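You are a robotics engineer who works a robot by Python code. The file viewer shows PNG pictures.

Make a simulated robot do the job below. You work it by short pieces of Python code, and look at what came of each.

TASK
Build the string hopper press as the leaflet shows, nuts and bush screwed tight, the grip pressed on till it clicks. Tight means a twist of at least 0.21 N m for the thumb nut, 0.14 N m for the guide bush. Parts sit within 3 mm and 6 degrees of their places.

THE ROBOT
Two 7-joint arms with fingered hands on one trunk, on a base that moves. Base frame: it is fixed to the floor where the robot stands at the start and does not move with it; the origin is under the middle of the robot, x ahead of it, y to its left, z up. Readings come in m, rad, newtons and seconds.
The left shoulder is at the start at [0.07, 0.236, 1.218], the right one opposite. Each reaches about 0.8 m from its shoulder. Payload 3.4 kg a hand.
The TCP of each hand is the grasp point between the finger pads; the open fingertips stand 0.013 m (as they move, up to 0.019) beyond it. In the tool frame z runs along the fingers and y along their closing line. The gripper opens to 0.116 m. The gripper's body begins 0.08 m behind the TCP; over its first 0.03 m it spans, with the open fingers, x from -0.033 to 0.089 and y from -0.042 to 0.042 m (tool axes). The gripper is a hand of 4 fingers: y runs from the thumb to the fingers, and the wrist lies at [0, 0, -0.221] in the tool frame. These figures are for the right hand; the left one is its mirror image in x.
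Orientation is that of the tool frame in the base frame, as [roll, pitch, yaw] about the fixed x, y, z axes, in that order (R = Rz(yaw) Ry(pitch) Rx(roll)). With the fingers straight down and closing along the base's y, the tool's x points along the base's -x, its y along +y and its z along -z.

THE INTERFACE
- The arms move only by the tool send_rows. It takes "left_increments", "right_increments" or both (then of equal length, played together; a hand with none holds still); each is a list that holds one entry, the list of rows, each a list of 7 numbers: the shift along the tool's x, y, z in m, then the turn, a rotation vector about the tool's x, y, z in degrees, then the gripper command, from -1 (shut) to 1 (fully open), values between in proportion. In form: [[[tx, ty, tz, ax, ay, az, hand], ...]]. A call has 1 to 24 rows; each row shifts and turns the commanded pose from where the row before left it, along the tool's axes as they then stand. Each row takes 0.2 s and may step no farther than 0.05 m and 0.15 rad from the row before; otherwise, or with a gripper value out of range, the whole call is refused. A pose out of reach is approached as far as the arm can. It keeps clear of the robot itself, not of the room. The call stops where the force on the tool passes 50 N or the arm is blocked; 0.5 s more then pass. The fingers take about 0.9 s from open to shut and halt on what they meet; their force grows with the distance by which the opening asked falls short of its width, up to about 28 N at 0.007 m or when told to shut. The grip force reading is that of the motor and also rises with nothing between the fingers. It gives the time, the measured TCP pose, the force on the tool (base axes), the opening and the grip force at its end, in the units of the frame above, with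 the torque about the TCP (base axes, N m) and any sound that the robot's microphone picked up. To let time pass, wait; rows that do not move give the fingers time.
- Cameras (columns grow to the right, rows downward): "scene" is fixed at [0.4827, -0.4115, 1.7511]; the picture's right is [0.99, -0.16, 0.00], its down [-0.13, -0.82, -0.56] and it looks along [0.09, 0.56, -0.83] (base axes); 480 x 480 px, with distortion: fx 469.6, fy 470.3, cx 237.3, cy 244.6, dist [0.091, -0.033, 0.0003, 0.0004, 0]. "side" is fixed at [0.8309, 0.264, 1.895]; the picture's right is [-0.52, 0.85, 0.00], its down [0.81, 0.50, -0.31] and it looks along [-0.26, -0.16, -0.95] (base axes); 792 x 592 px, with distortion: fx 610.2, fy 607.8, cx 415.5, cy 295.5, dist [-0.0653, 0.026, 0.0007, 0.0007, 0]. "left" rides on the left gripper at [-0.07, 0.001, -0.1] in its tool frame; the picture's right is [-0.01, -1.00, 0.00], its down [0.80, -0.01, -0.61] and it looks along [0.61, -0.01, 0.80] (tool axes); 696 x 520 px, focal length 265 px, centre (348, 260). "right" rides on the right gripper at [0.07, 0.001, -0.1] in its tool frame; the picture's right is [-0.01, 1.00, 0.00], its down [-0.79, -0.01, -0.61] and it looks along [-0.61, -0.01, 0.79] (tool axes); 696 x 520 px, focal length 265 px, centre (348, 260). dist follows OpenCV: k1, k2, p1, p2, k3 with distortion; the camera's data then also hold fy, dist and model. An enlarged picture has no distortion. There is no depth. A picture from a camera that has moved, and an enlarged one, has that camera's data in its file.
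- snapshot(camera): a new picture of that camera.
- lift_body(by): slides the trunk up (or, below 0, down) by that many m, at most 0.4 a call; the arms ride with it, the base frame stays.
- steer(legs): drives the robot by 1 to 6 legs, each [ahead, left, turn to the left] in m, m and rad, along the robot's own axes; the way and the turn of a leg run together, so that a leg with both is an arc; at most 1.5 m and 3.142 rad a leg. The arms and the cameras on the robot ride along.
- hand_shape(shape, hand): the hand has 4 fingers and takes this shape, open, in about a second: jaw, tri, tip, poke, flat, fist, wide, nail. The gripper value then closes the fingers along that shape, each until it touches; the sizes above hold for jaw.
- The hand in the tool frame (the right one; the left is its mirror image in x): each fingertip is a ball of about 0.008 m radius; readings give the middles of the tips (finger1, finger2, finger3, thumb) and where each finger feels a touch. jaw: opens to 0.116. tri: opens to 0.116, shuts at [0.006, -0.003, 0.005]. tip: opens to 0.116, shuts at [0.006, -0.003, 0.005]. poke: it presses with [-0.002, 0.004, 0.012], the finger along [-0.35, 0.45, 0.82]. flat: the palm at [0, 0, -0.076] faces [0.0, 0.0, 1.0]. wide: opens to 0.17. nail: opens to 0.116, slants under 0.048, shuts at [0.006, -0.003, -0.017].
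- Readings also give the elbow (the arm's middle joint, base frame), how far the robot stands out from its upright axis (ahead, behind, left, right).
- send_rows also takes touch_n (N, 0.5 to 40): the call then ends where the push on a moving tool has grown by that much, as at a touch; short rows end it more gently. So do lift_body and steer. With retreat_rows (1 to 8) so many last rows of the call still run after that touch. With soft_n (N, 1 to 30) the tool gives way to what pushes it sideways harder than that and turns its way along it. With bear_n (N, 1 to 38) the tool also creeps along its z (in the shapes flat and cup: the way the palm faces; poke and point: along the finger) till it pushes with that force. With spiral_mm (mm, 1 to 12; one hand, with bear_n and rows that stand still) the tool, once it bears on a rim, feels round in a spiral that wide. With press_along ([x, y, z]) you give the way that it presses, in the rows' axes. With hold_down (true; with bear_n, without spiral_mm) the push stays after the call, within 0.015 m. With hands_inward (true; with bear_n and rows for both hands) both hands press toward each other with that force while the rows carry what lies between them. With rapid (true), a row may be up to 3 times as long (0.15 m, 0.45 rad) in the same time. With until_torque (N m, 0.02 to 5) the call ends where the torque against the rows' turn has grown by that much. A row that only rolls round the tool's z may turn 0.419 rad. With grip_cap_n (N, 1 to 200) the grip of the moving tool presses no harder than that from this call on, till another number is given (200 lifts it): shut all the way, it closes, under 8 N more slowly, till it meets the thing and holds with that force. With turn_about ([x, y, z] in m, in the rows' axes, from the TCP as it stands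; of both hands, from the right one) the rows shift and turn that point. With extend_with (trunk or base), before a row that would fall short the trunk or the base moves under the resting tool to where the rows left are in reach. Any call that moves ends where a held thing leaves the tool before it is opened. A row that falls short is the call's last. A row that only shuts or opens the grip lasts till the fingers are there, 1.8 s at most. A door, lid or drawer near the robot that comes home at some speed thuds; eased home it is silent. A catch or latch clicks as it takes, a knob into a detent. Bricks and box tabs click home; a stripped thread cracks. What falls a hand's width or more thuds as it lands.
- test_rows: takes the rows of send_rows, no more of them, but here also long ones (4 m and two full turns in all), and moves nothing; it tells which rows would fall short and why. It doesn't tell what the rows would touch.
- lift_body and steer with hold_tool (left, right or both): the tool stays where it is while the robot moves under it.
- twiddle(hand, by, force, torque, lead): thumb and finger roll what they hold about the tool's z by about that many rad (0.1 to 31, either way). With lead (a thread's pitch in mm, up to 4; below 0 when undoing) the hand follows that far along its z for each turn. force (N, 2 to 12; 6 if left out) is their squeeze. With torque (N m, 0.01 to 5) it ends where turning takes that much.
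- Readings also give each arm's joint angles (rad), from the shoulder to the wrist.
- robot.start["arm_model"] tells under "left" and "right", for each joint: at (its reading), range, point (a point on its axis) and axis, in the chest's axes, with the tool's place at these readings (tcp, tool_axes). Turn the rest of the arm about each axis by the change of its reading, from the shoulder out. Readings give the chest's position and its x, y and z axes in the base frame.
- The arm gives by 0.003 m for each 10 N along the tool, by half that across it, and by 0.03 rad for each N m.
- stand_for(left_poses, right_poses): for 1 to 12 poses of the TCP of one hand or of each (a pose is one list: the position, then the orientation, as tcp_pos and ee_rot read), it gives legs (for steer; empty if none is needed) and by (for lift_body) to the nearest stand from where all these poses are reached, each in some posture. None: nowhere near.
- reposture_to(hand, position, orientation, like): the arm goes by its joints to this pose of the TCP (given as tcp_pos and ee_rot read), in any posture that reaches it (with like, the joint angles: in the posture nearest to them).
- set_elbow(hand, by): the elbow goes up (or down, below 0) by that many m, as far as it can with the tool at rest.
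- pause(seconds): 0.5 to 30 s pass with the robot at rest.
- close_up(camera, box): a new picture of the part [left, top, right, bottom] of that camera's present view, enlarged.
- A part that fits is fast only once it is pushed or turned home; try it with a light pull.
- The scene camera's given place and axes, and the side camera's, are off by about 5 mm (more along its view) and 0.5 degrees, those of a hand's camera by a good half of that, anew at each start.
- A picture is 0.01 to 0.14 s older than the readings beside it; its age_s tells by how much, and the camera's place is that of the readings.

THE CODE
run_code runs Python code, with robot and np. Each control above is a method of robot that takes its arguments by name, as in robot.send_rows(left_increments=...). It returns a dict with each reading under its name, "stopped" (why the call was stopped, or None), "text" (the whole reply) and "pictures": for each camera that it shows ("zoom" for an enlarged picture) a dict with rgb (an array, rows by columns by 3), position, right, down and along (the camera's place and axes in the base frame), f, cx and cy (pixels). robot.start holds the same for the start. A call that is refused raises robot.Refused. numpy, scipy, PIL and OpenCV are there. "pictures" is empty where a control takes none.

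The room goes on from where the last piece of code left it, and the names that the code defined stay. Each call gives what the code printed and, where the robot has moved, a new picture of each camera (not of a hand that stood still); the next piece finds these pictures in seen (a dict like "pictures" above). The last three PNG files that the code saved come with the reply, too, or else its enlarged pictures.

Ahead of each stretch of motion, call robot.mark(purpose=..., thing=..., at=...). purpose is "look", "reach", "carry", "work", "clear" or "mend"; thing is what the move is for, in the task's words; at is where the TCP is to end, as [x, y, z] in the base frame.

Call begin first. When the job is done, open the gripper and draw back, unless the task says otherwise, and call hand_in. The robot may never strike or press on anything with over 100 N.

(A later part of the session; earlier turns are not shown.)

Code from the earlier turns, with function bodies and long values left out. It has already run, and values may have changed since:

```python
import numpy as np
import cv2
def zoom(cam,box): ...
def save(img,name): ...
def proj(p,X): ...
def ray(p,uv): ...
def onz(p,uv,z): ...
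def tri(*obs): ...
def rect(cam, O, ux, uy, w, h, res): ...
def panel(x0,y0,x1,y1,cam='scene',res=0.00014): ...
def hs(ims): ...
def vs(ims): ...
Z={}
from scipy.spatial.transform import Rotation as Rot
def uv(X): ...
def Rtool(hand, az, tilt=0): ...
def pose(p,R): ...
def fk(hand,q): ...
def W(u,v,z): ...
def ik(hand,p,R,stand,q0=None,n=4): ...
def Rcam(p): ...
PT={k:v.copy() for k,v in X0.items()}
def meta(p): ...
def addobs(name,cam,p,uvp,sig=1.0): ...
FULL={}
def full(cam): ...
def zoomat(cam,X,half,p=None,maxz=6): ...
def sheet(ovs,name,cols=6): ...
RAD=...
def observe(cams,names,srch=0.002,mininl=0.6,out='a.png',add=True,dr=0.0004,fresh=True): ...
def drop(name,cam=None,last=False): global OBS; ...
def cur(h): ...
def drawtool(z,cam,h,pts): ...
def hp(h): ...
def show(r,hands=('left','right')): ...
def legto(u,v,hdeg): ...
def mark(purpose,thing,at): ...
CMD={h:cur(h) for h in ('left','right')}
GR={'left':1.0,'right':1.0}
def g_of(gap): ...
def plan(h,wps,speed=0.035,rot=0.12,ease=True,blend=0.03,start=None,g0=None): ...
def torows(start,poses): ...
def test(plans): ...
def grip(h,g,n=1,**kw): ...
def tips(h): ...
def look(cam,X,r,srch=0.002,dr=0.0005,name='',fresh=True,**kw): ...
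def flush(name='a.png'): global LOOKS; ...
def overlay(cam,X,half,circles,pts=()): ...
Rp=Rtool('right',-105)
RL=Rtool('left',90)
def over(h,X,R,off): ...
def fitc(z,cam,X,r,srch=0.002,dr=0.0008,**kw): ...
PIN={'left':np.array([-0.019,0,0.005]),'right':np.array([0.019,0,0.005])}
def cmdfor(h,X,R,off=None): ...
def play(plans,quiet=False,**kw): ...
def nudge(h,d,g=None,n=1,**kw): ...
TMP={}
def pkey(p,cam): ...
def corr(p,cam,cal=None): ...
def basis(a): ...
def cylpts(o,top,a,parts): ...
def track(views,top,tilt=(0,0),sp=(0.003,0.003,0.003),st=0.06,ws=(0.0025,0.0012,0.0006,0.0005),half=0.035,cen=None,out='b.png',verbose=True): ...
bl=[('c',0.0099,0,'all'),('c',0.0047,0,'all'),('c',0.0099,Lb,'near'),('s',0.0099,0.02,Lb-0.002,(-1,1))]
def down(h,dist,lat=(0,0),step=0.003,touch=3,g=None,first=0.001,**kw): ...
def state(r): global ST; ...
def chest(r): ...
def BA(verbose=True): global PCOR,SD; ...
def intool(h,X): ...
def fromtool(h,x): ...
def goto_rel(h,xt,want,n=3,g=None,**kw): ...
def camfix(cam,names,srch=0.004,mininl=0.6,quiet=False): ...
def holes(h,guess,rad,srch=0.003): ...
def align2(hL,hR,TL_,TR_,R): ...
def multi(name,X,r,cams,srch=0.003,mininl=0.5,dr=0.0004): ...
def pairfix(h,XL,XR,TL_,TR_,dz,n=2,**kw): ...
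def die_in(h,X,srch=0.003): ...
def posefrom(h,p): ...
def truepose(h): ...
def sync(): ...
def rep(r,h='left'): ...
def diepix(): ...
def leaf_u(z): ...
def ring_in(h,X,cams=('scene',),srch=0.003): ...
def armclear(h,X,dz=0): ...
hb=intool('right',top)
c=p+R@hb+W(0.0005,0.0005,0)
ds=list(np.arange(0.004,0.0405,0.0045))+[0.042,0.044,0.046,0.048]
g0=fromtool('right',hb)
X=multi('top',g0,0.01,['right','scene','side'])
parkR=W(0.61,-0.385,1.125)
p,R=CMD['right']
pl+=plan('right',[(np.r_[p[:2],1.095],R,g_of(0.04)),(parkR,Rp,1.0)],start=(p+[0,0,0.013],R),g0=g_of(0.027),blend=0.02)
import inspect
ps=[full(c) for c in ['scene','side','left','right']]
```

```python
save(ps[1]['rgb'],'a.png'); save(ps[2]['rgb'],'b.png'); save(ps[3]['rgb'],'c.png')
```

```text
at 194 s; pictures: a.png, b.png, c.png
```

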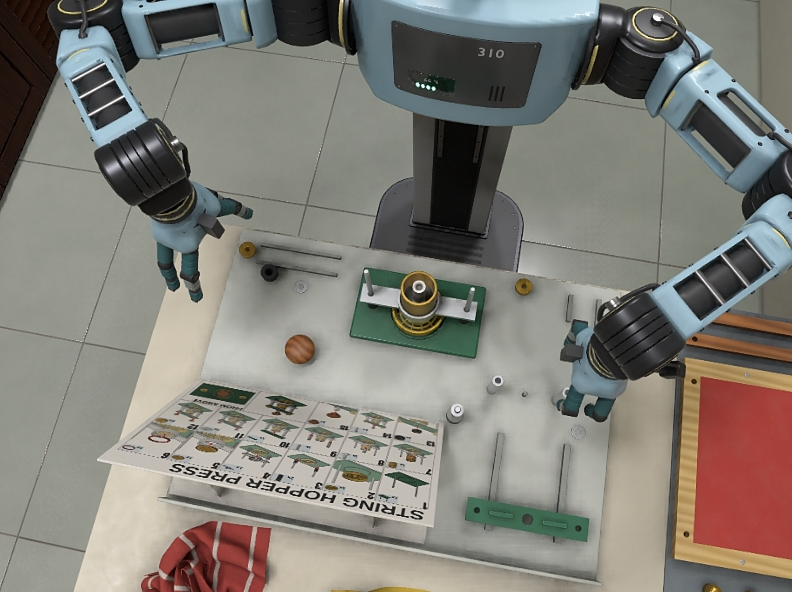

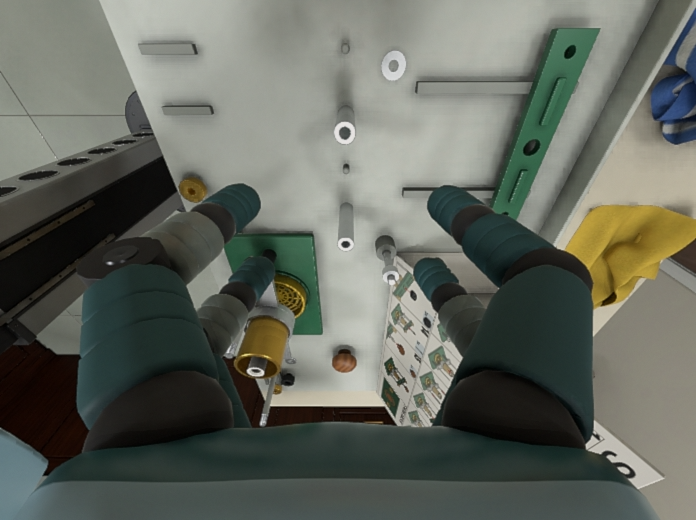

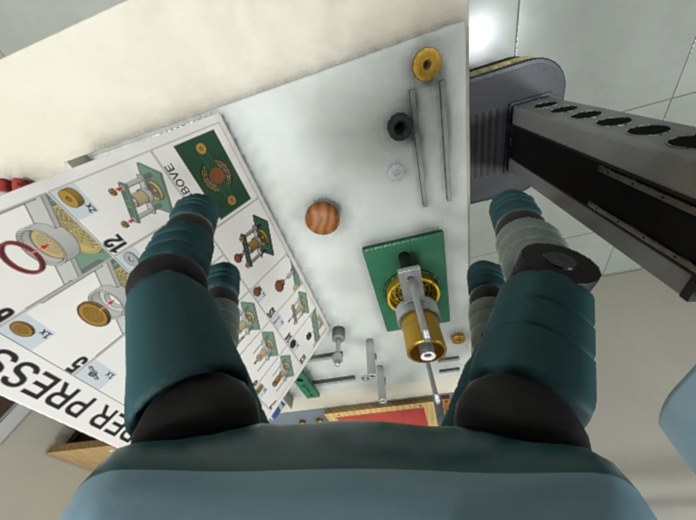

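```python
p=full('scene');pc=corr(p,'scene')
print(proj(pc,[W(0.756,-0.025,0.865),W(0.756,-0.45,0.865),W(0.888,-0.025,1.1),W(0.888,-0.45,1.1)]))
save(p['rgb'],'a.png')
print([ (k,v['rgb'].shape) for k,v in Z.items()])
```

```text
[[289.867  218.0247]
 [416.0883 371.4376]
 [355.8887 120.1694]
 [529.529  278.3617]]
[('d1', (588, 792, 3)), ('d2', (588, 792, 3)), ('d3', (588, 792, 3)), ('d4', (588, 792, 3)), ('d5', (588, 792, 3)), ('d6', (588, 792, 3)), ('s1', (480, 480, 3)), ('s2', (480, 480, 3)), ('s3', (480, 480, 3)), ('s4', (480, 480, 3)), ('s5', (480, 480, 3)), ('s6', (480, 480, 3)), ('s7', (480, 480, 3)), ('s8', (480, 480, 3)), ('s9', (480, 480, 3)), ('l1', (520, 696, 3)), ('l2', (520, 696, 3)), ('r1', (520, 696, 3))]
at 194 s; pictures: a.png
```

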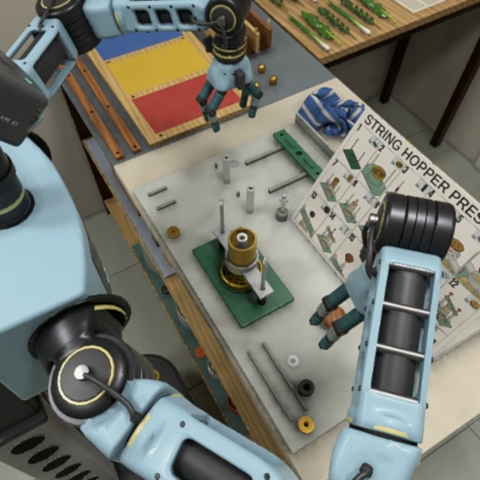

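```python
def rectify(cam,v0,v1,z0,z1,res=0.00025,zz=None):
    vs_=np.arange(v0,v1,-res);zs=np.arange(z1,z0,-res*0.87)
    V,Zz=np.meshgrid(vs_,zs);U=np.interp(Zz,[0.865,0.9,0.94,1.0,1.1,1.2],[0.756,0.776,0.798,0.832,0.888,0.944])
    e_u=W(1,0,0);e_v=W(0,1,0)
    P=U[...,None]*e_u+V[...,None]*e_v+Zz[...,None]*np.array([0,0,1.])
    p=full(cam);pc=corr(p,cam);c=proj(pc,P[[0,0,-1,-1],[0,-1,0,-1]])
    x0,y0=c.min(0)-3;x1,y1=c.max(0)+3
    Hh,Ww=p['rgb'].shape[:2]
    z=zoom(cam,[max(x0,0),max(y0,0),min(x1,Ww),min(y1,Hh)])
    q=proj(corr(z,cam),P.reshape(-1,3)).reshape(*P.shape[:2],2).astype(np.float32)
    return cv2.remap(z['rgb'],q[...,0],q[...,1],cv2.INTER_CUBIC)
a=rectify('side',-0.02,-0.24,0.862,1.0);b=rectify('side',-0.23,-0.46,0.862,1.0)
save(a,'a.png');save(b,'b.png')
save(rectify('right',-0.15,-0.46,0.862,1.02,0.0003),'c.png')
```

```text
at 194 s; pictures: a.png, b.png, c.png
```

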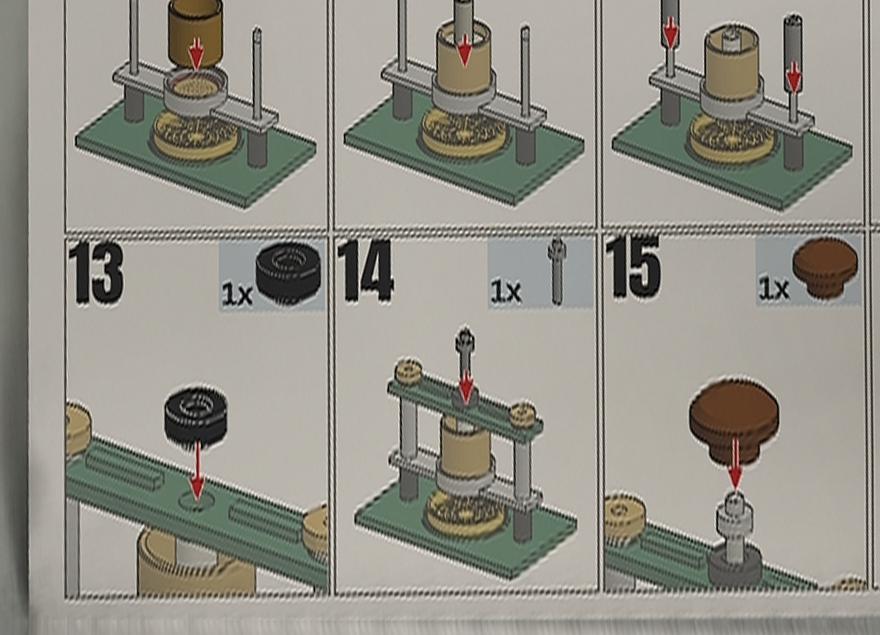

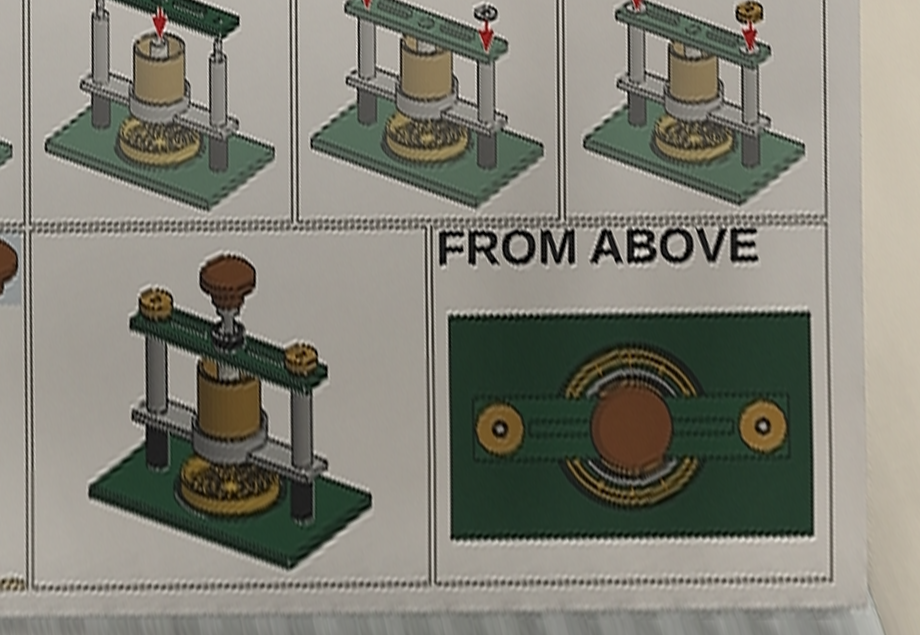

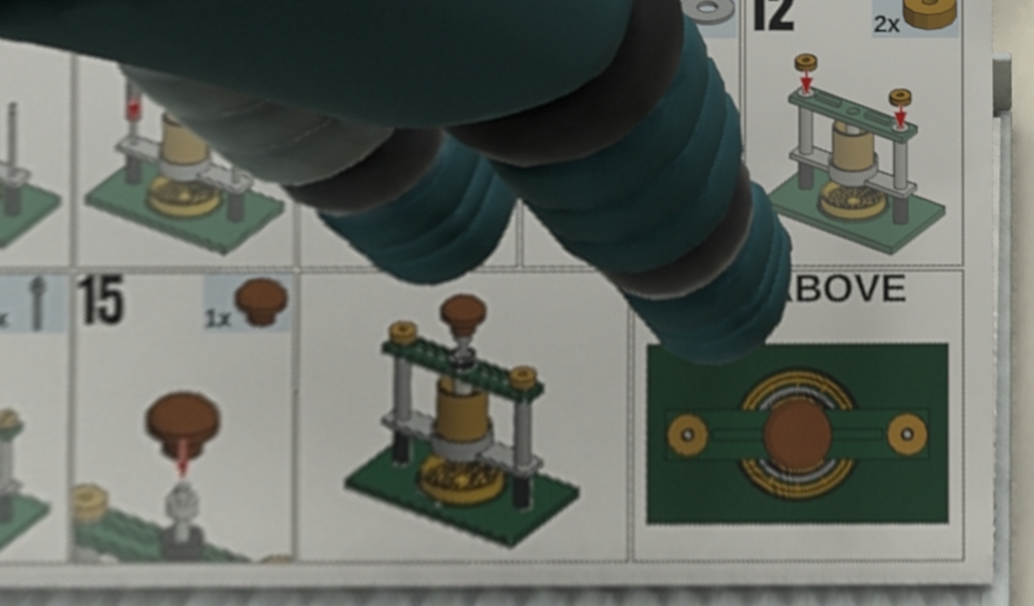

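```python
LOOKS=[]
camfix('left',['grey1','grey2','washL','brL','brC','nutL','piston2'])
o=holes('left',{'grey2':PT['grey2'],'grey1':PT['grey1']},RAD)
print(bl, PIN, GR, uv(CMD['left'][0]))
flush()
xt=intool('left',PT['grey2']);print(xt)
```

```text
camfix left ['grey1', 'grey2', 'washL', 'brL', 'brC', 'piston2'] shift uvz [ 0.  -0.7  0.8] rot [-0.6 -0.2 -0.9] res mm 0.17
  grey2 [0.6848 0.1522 0.9463] 8.58 0.68 tool [-0.0178  0.0012  0.1394]
  grey1 [0.6854 0.0422 0.9463] 8.47 0.82 tool [0.0921 0.0003 0.1397]
[('c', 0.0099, 0, 'all'), ('c', 0.0047, 0, 'all'), ('c', 0.0099, 0.0485, 'near'), ('s', 0.0099, 0.02, 0.0465, (-1, 1))] {'left': array([-0.019,  0.   ,  0.005]), 'right': array([0.019, 0.   , 0.005])} {'left': 0.2068965517241379, 'right': 1.0} [0.6865 0.1355 1.0849]
[-0.0178  0.0011  0.1394]
at 194 s; pictures: a.png
```

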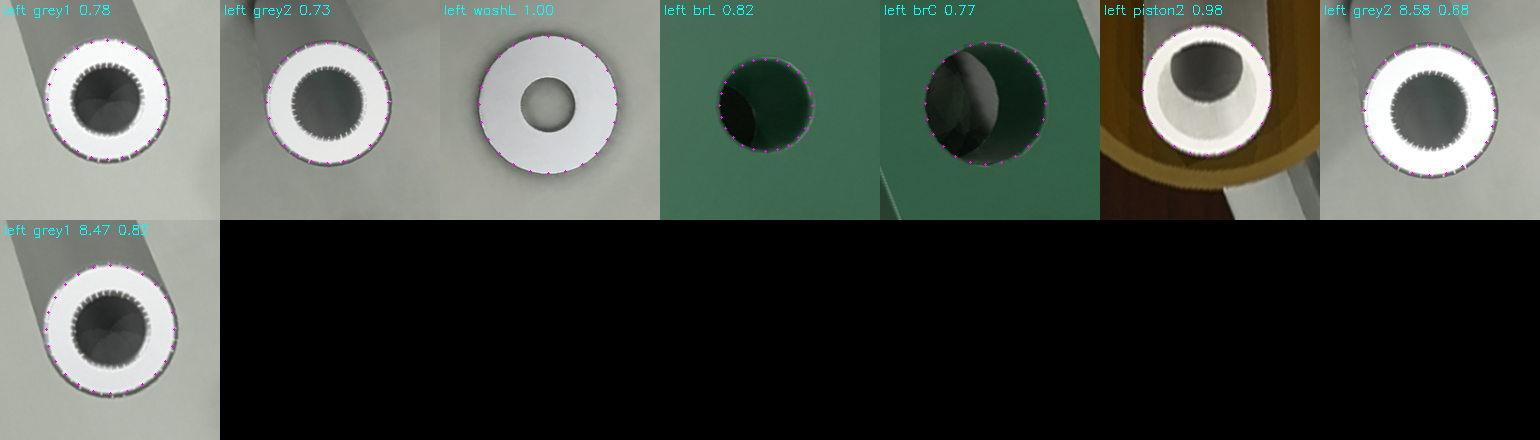

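```python
want=np.array([-0.019,0,-0.007])
T=CMD['left'][0]+CMD['left'][1]@(xt-want)
T=cmdfor('left',PT['grey2']-[0,0,0.012],RL)+ (CMD['left'][0]-truepose('left')[0])
print(uv(T))
mark('reach','grey spacer',T)
pl=plan('left',[(T+[0,0,0.04],RL,g_of(0.04)),(T,RL,g_of(0.034))],speed=0.03)
r=play({'left':pl})
camfix('left',['grey1','washL','brL','brC','nutL'])
gs=[('c',0.0086,0,'all'),('c',0.005,0,'all'),('s',0.009,0.025,0.08,(-1,1))]
top,ax=track({'left':gs},PT['grey2'],sp=(0.003,0.003,0.0005),st=0.02,half=0.03)
print(intool('left',top), r['left'] if 'left' in r else '')
```

```text
[0.6849 0.1339 0.9385]
t=196.0 stopped=None
 left uvz=[0.6866 0.1313 0.9363] lean=[0.15 0.11] F=[ 0.1  0.2 -0.4] M=[ 0.02 -0.02  0.  ] gap=0.0334 gf=0.1 q=[ 1.43  0.87 -1.57  1.69 -1.68  1.47  0.82]
 left joints allow a turn about the tool's z of: [3.84, -2.094]
 err left [ 1.7 -2.6 -2.2] [ 0.11 -0.15 -0.31]
camfix left ['grey1', 'washL'] shift uvz [-0.4 -0.2  1.6] rot [-0.4 -0.  -0.4] res mm 0.06
track top [0.6847 0.1531 0.9483] tilt deg [-0.1   1.02] inl 0.64
[-0.0216  0.0014 -0.0102]
at 196 s; pictures: scene, left, side, b.png
```

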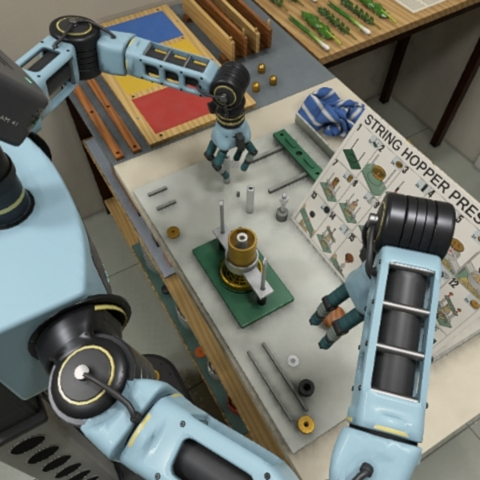

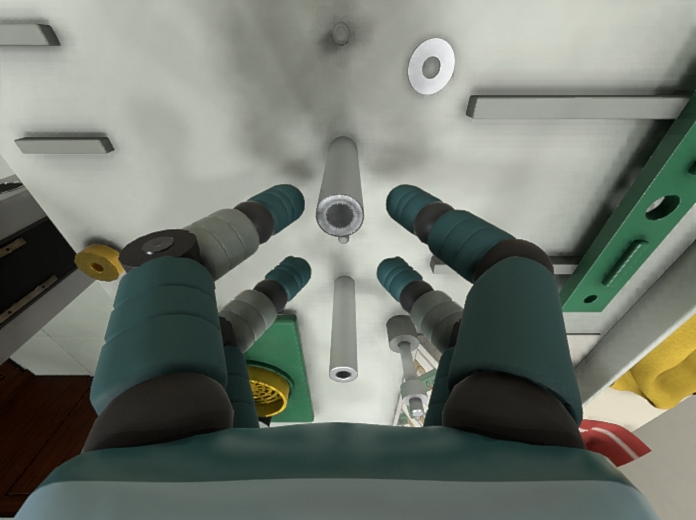

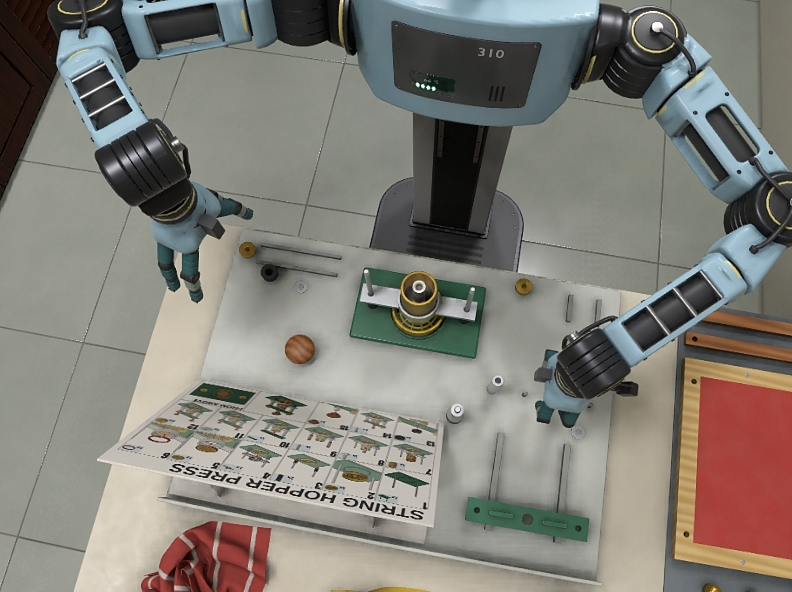

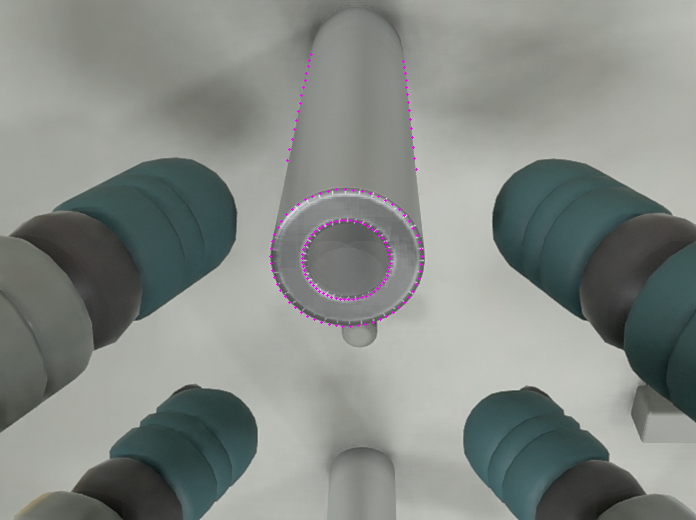

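```python
xt=intool('left',PT['grey2']);print(xt)
xt=np.array([(xt[0]-0.0216)/2,xt[1],xt[2]])
want=np.array([-0.019,0,xt[2]]);want=xt+(want-xt)*0.8
r=goto_rel('left',xt,want,n=1,g=g_of(0.026),grip_cap_n=10,quiet=True)
r=grip('left',-1,grip_cap_n=10)
camfix('left',['grey1','washL','brL','brC','nutL'])
gs=[('c',0.0049,0,'all'),('c',0.009,0.0005,'all'),('s',0.009,0.025,0.08,(-1,1))]
top,ax=track({'left':gs},PT['grey2'],sp=(0.003,0.003,0.0005),st=0.02,half=0.03)
print(intool('left',top),intool('left',PT['grey2']));print(r['text'][-900:])
```

```text
[-0.0207  0.0012 -0.0083]
t=198.0 stopped=None
 left uvz=[0.6848 0.1339 0.9358] lean=[0.21 0.11] F=[ 0.5 -0.2  1.1] M=[ 0.03  0.01 -0.01] gap=0.0083 gf=7.1 q=[ 1.43  0.88 -1.57  1.7  -1.68  1.47  0.82]
 left_mean force: [-0.13, -0.01, 0.45]
 left_touch: [[-0.0189, 0.0093, 0.0041], -, -, [-0.0181, -0.0097, 0.0047]]
 right_mean force: [-0.23, 0.01, 0.03]
 left joints allow a turn about the tool's z of: [3.84, -2.094]
 err left [ 0.8 -0.4 -1.2] [-0.01  0.13 -0.02]
camfix left ['grey1', 'washL', 'brC'] shift uvz [ 1.2 -1.2  0.6] rot [-0.5  0.  -0.6] res mm 0.06
track top [0.6851 0.1515 0.9463] tilt deg [ 0.29 -0.41] inl 0.82
[-0.0184 -0.0002 -0.0088] [-0.019   0.0001 -0.0089]
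les: [1.428, 0.88, -1.573, 1.696, -1.682, 1.466, 0.824]
left_elbow: [0.3027, 0.4782, 1.193]
right_tcp_pos: [0.7087, -0.1394, 1.1256]
right_ee_rot: [-3.138, 0.003, -1.462]
right_force: [0.1, -0.7, -0.1]
right_mean force: [-0.23, 0.01, 0.03]
right_moment: [0.0, -0.01, -0.02]
right_finger_gap: 0.116
right_grasp_force: 0.1
right_shape: jaw
right_fingertips: [[0.0189, 0.0668, 0.0051], [-0.0191, 0.0663, 0.0053], [-0.0192, -0.0668, 0.0054], [0.0183, -0.0664, 0.0056]]
right_joint angles: [1.772, 1.187, -1.396, 1.941, -1.367, 1.871, 1.051]
right_elbow: [0.5655, -0.3943, 1.2516]
left joints allow a turn about the tool's z of: [3.84, -2.094]
trunk travel left (down, up): [-0.726, 0.214]
robot x, y, heading: [0.2097, -0.0175, 0.37]
stands out: [0.549, 0.263, 0.493, 0.547]
chest position: [0.2113, -0.015, 1.221]
chest axes: [[0.9334, 0.3588, -0.0026], [-0.3588, 0.9334, 0.0003], [0.0025, 0.0007, 1.0]]
at 198 s; pictures: scene, left, side, b.png
```

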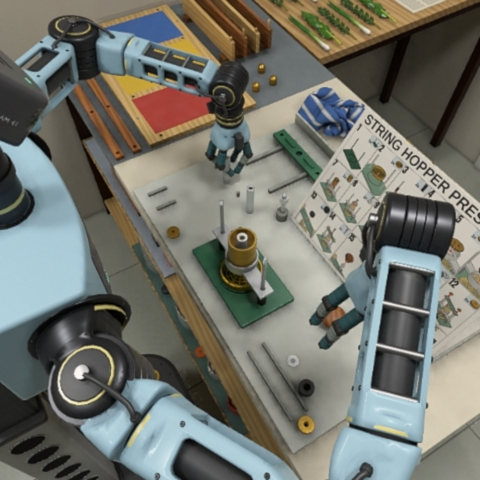

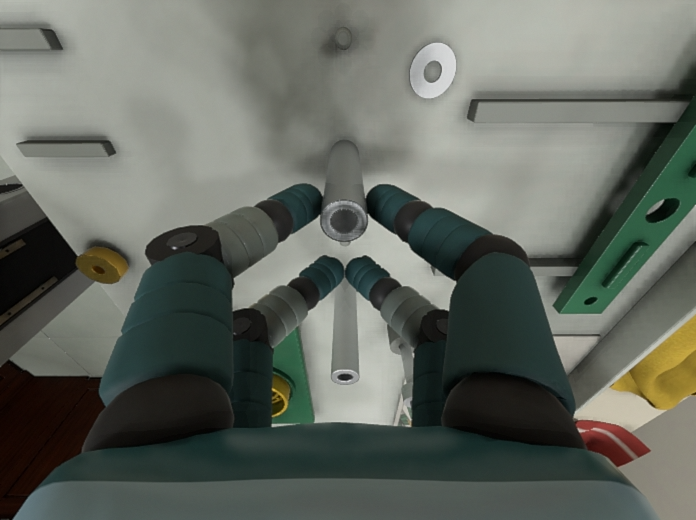

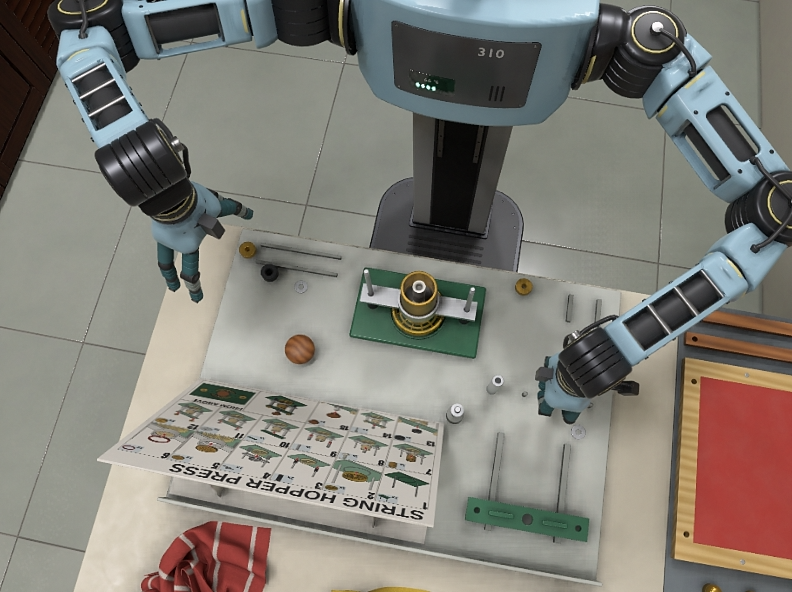

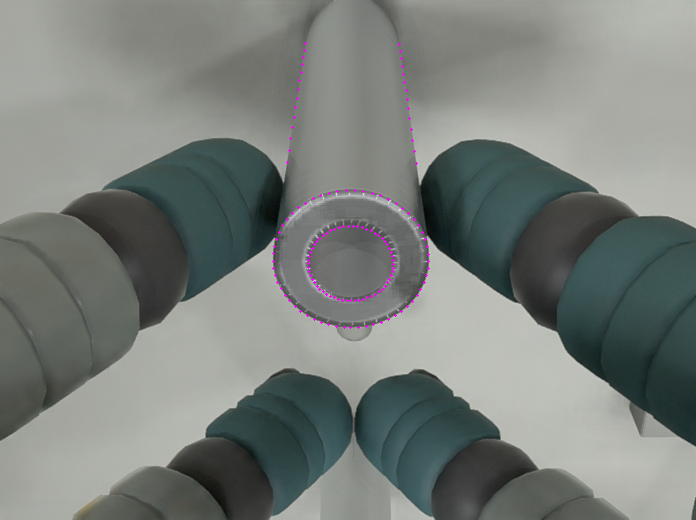

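```python
LEN=0.0843
topt=np.array([-0.0187,0,-0.0089]);bott=topt+[0,0,LEN]
p0=CMD['left'][0]
T=cmdfor('left',PT['rodR']+[0,0,0.008],RL,bott)
mark('carry','grey spacer',cmdfor('left',PT['rodR']+[0,0,0.932-1.039],RL,bott))
a=plan('left',[(p0+[0,0,0.026],None,-1)],speed=0.011,ease=False)
a=[(p0+[0,0,z],CMD['left'][1],-1) for z in (0.004,0.012,0.024)]
b=plan('left',[(p0+[0,0,0.08],RL,-1),(W(0.655,0.04,T[2]+0.02),RL,-1),(T+[0,0,0.018],RL,-1),(T,RL,-1)],speed=0.032,start=a[-1][:2],blend=0.05)
pl=a+b;print(len(pl));test({'left':pl})
r=play({'left':pl})
```

```text
20
left (20 rows): every row is in reach
left fingertips at the last pose, as now bent (base frame): [[0.59, 0.033, 1.118], [0.613, 0.001, 1.118], [0.626, 0.006, 1.118], [0.621, 0.045, 1.118]]
t=203.4 stopped=None
 left uvz=[ 0.5794 -0.2013  1.1224] lean=[-0.26 -0.23] F=[0.1 0.4 0. ] M=[0.   0.01 0.04] gap=0.0083 gf=4.6 q=[ 1.86 -0.07 -1.47  1.36 -1.3   1.7   1.47]
 left_touch: [[-0.0172, 0.0081, 0.0054], -, -, [-0.0162, -0.0089, 0.0048]]
 left joints allow a turn about the tool's z of: [4.363, -1.571]
 err left [2.8 0.5 0. ] [-0.23  0.26  0.26]
at 203 s; pictures: scene, left, side
```

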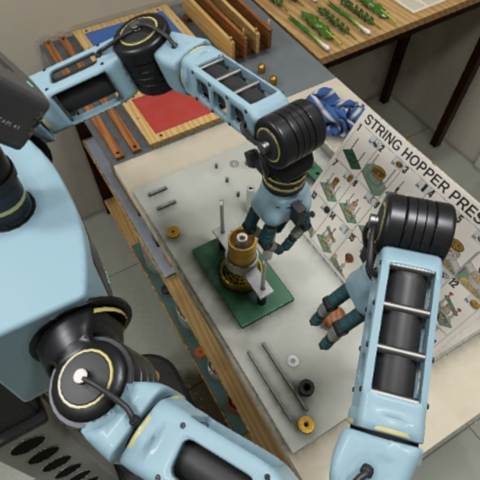

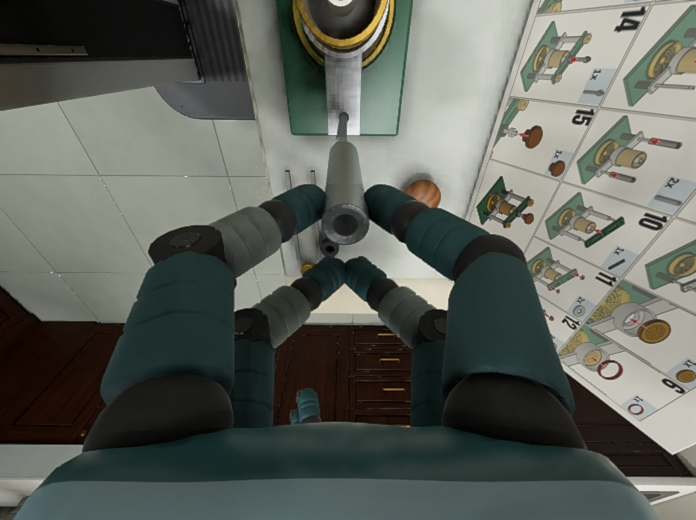

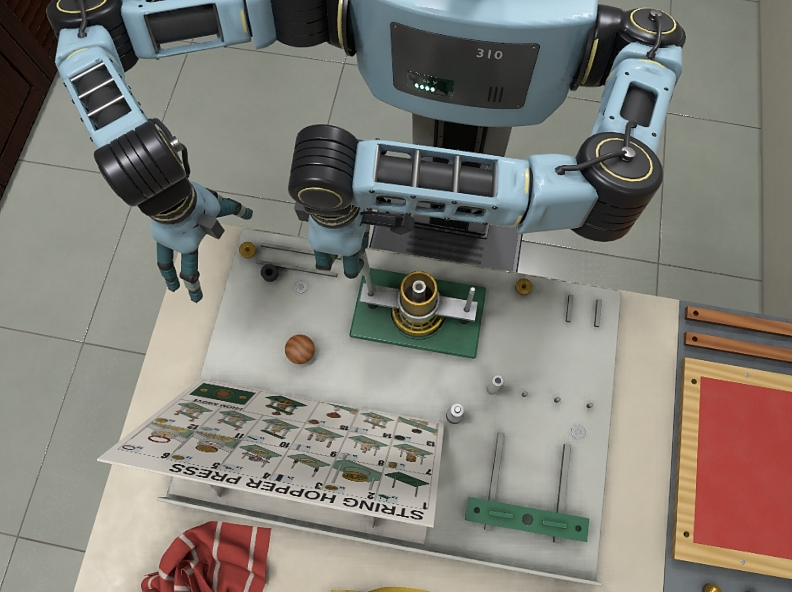

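```python
LOOKS=[]
camfix('right',['nutR','bush','washR','piston2','barrel2','rodL','grey1','spindle','nutL'])
camfix('left',['barrel2','piston2','nutR','bush','washR'])
X=fromtool('left',topt)
ims=[]
for cam in ['right','side','scene','left']:
    ims.append(overlay(cam,PT['rodR']+[0,0,0.03],0.05,[(fromtool('left',bott),0.009),(X,0.009),(PT['rodR'],0.003)]))
save(hs(ims[:2]),'a.png');save(hs(ims[2:]),'b.png')
```

```text
camfix right ['bush', 'washR', 'barrel2', 'grey1', 'spindle', 'nutL'] shift uvz [ 1.  -0.8 -0.4] rot [0.2 1.4 0.7] res mm 0.53
camfix: nothing
at 203 s; pictures: a.png, b.png
```

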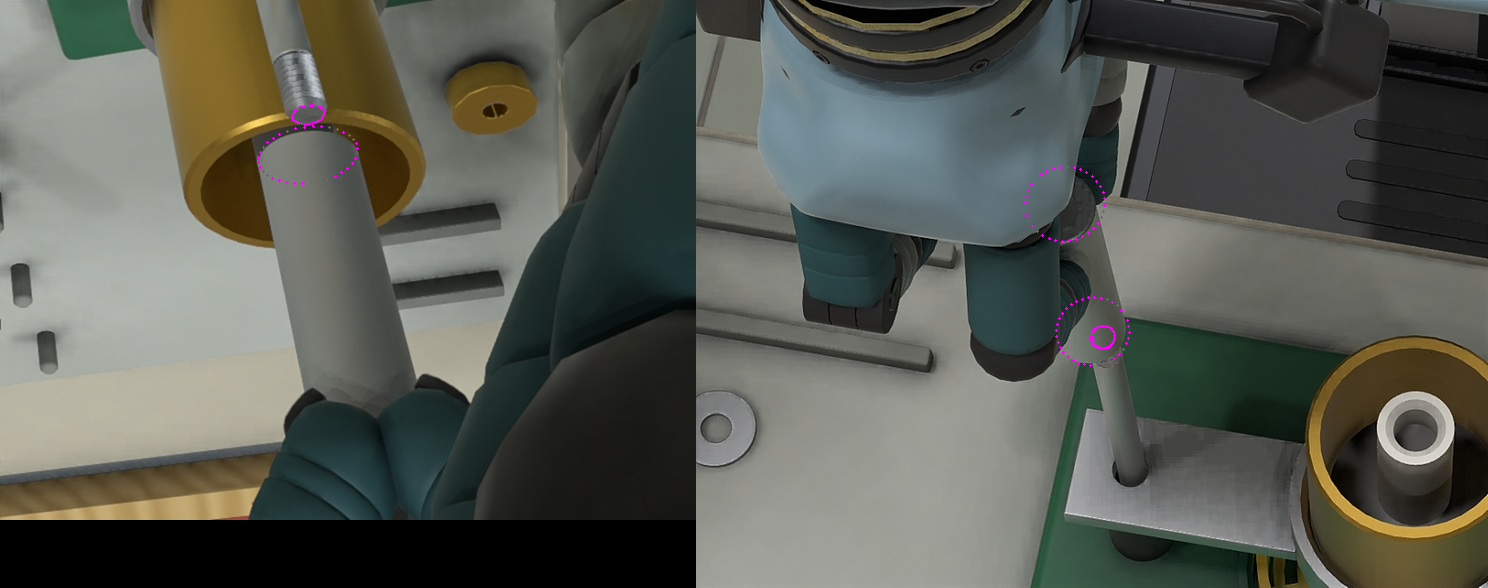

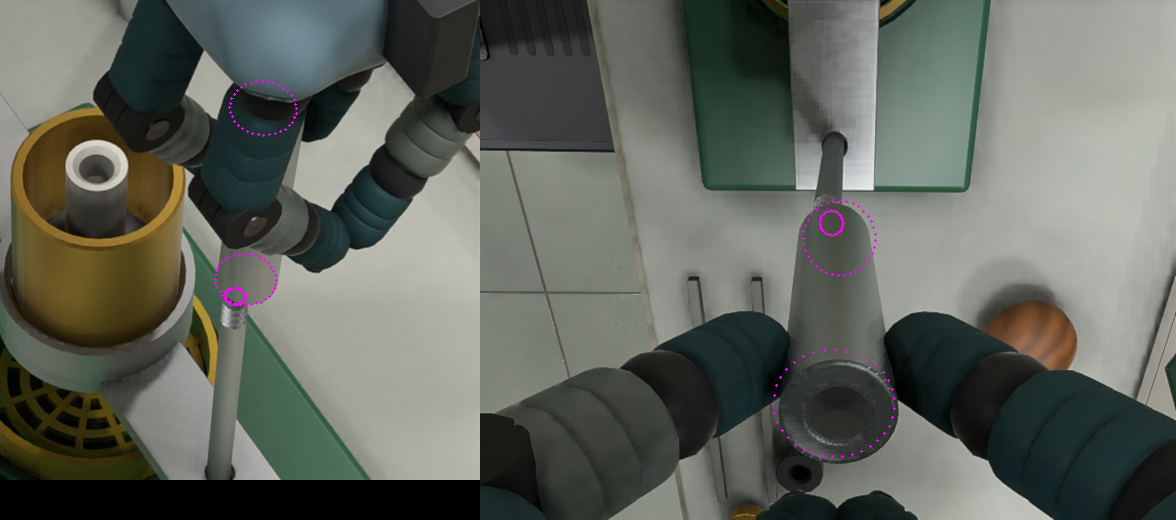

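```python
TMP.pop(pkey(FULL['right'],'right'),None)
rodp=[('s',0.004,0.016,0.07,(-1,1))]
rt,ra=track({'right':rodp+[('c',0.003,0,'all')],'side':rodp,'scene':rodp,'left':[('s',0.004,0.04,0.095,(-1,1))]},PT['rodR'],st=0.01,sp=(0.003,0.003,0.001),ws=(0.0015,0.001,0.0006,0.0005),half=0.05,cen=PT['rodR']-[0,0,0.02],out='a.png')
gp={'left':[('c',0.0049,0,'all'),('c',0.009,0.0005,'all'),('s',0.009,0.03,0.08,(-1,1)),('c',0.009,LEN-0.0005,'near')],
    'right':[('s',0.009,0.04,0.08,(-1,1)),('c',0.009,LEN-0.0005,'near')],
    'side':[('s',0.009,0.03,0.08,(1,)),('c',0.009,LEN-0.0005,'near')],
    'scene':[('s',0.009,0.065,0.08,(-1,1)),('c',0.009,LEN-0.0005,'near')]}
top,ax=track(gp,fromtool('left',topt+[0.002,0,0]),half=0.05,cen=PT['rodR']+[0,0,0.04],out='b.png')
bot=top-ax*LEN;print('bot',uv(bot),'rod',uv(rt),'d',uv(bot-rt)*1000,intool('left',top),intool('left',bot))
```

```text
track top [ 0.5762 -0.1833  1.0401] tilt deg [0.05 0.17] inl 0.7
track top [ 0.5799 -0.185   1.1341] tilt deg [0.77 0.25] inl 0.62
bot [ 0.5788 -0.1854  1.0499] rod [ 0.5762 -0.1833  1.0401] d [ 2.5252 -2.1317  9.8019] [-0.0178 -0.0007 -0.0104] [-0.0178  0.      0.0739]
at 203 s; pictures: none, as the robot has not moved
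```

```python
from PIL import Image
for n in ['a.png','b.png']:
    im=np.array(Image.open(n));print(im.shape)
    w=im.shape[1];save(vs([im[:,:1392 if n=='b.png' else 1488],im[:,1392 if n=='b.png' else 1488:]]),n.replace('.png','2.png'))
def hs2(ims):
    return hs(ims) if len(ims)<=2 else vs([hs(ims[:2]),hs(ims[2:])])
src=inspect.getsource(track).replace('save(hs(ims),out)','save(hs2(ims),out)');exec(src)
```

```text
(588, 2664, 3)
(588, 2664, 3)
at 203 s; pictures: a2.png, b2.png
```

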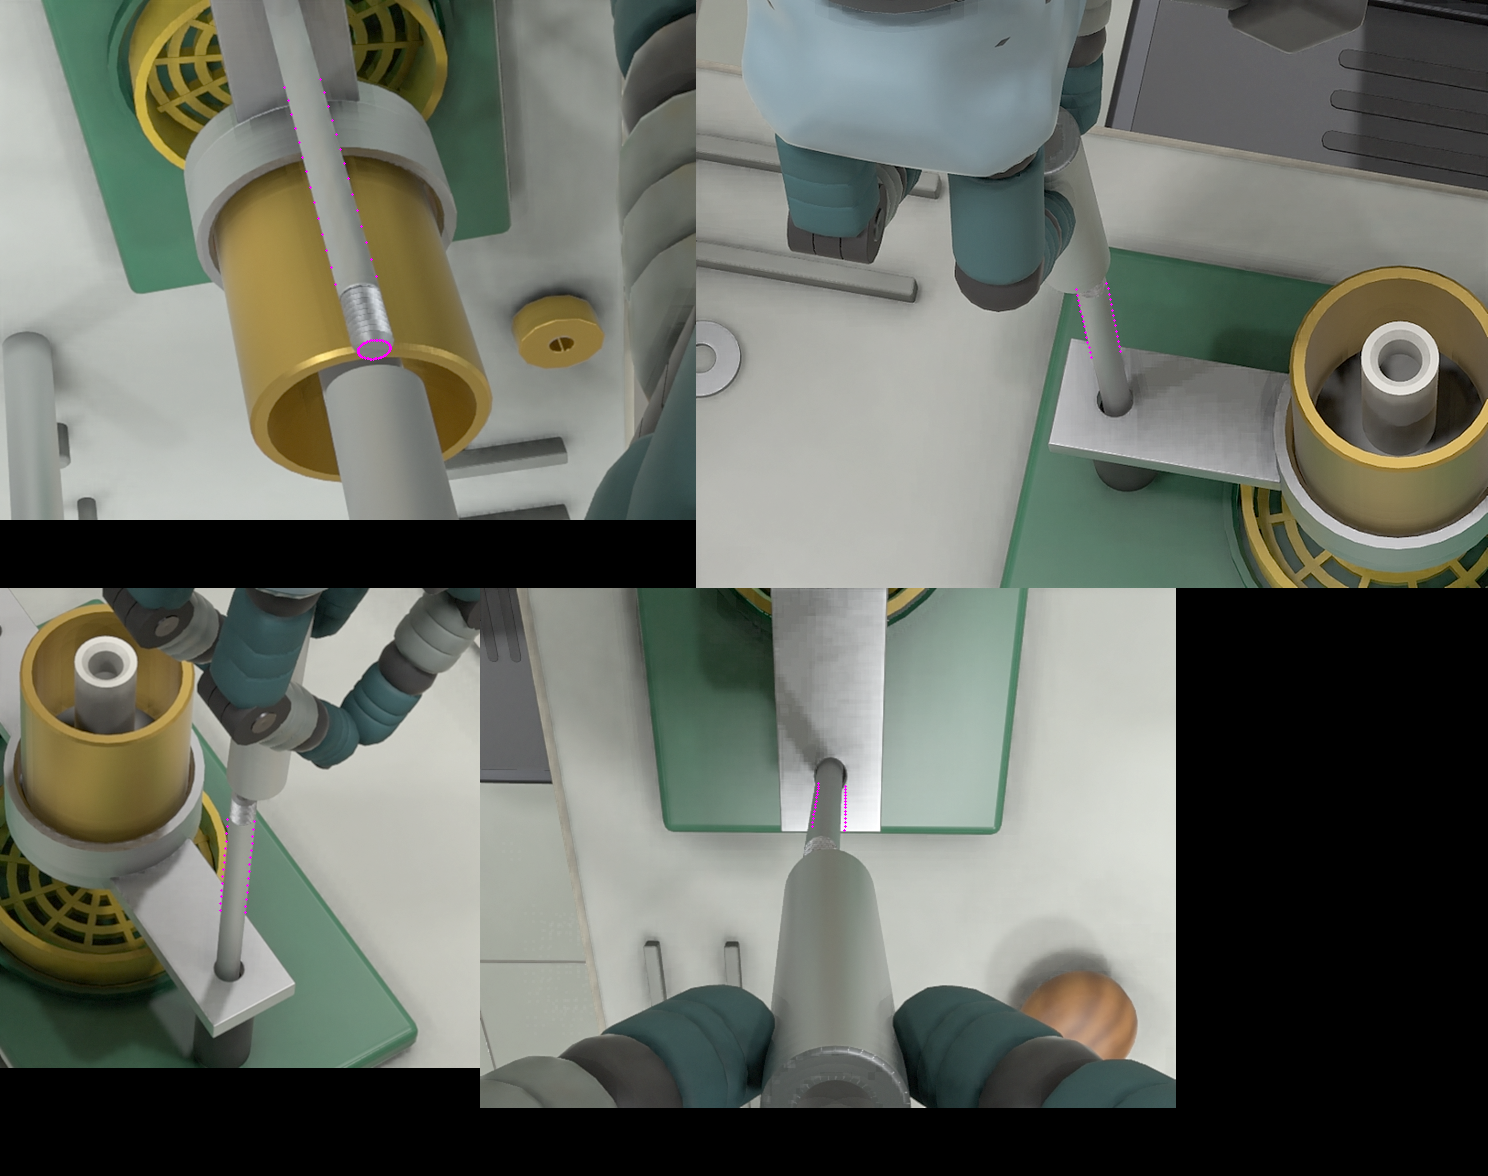

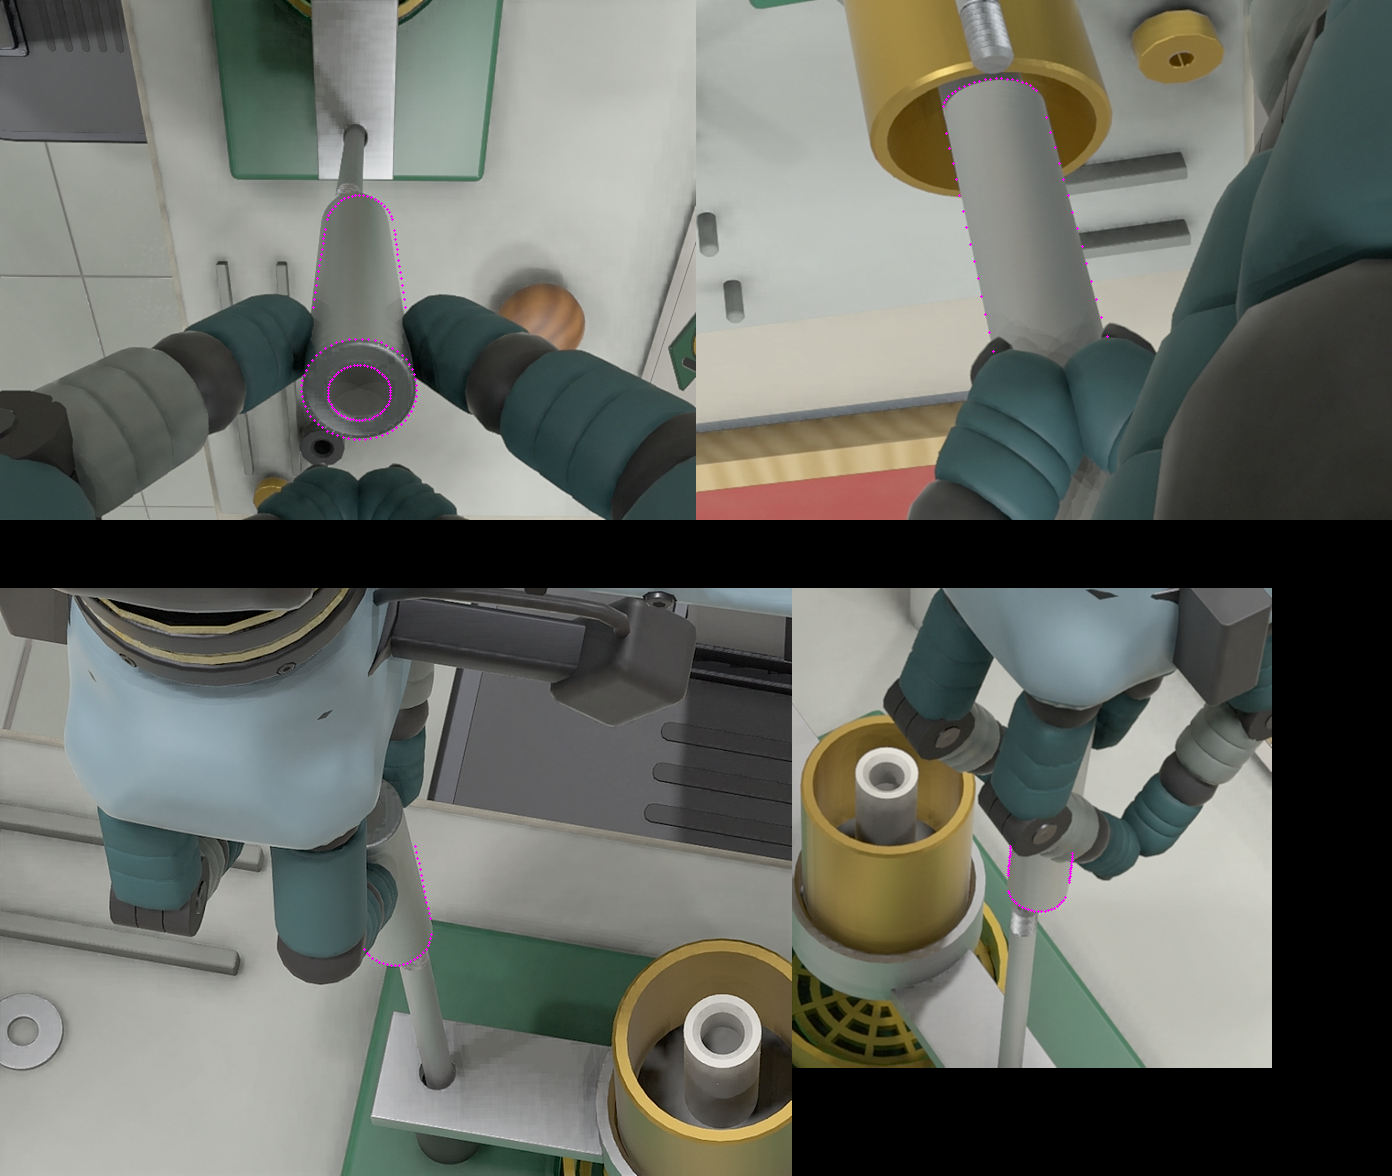

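```python
gp2={k:gp[k] for k in('right','side','scene')}
rt0=rt.copy()
topt=intool('left',top)
r=nudge('left',W(-0.0022,0.0019,-0.0065),n=2,quiet=True)
top,ax=track(gp2,top+W(-0.0022,0.0019,-0.0065),tilt=ax[:2],st=0.01,half=0.05,cen=PT['rodR']+[0,0,0.04],out='b.png')
bot=top-ax*LEN;print('d',uv(bot-rt)*1000)
```

```text
track top [ 0.578  -0.1828  1.1287] tilt deg [ 0.99 -0.15] inl 0.7
d [0.2656 0.6389 4.333 ]
at 204 s; pictures: scene, left, side, b.png
```

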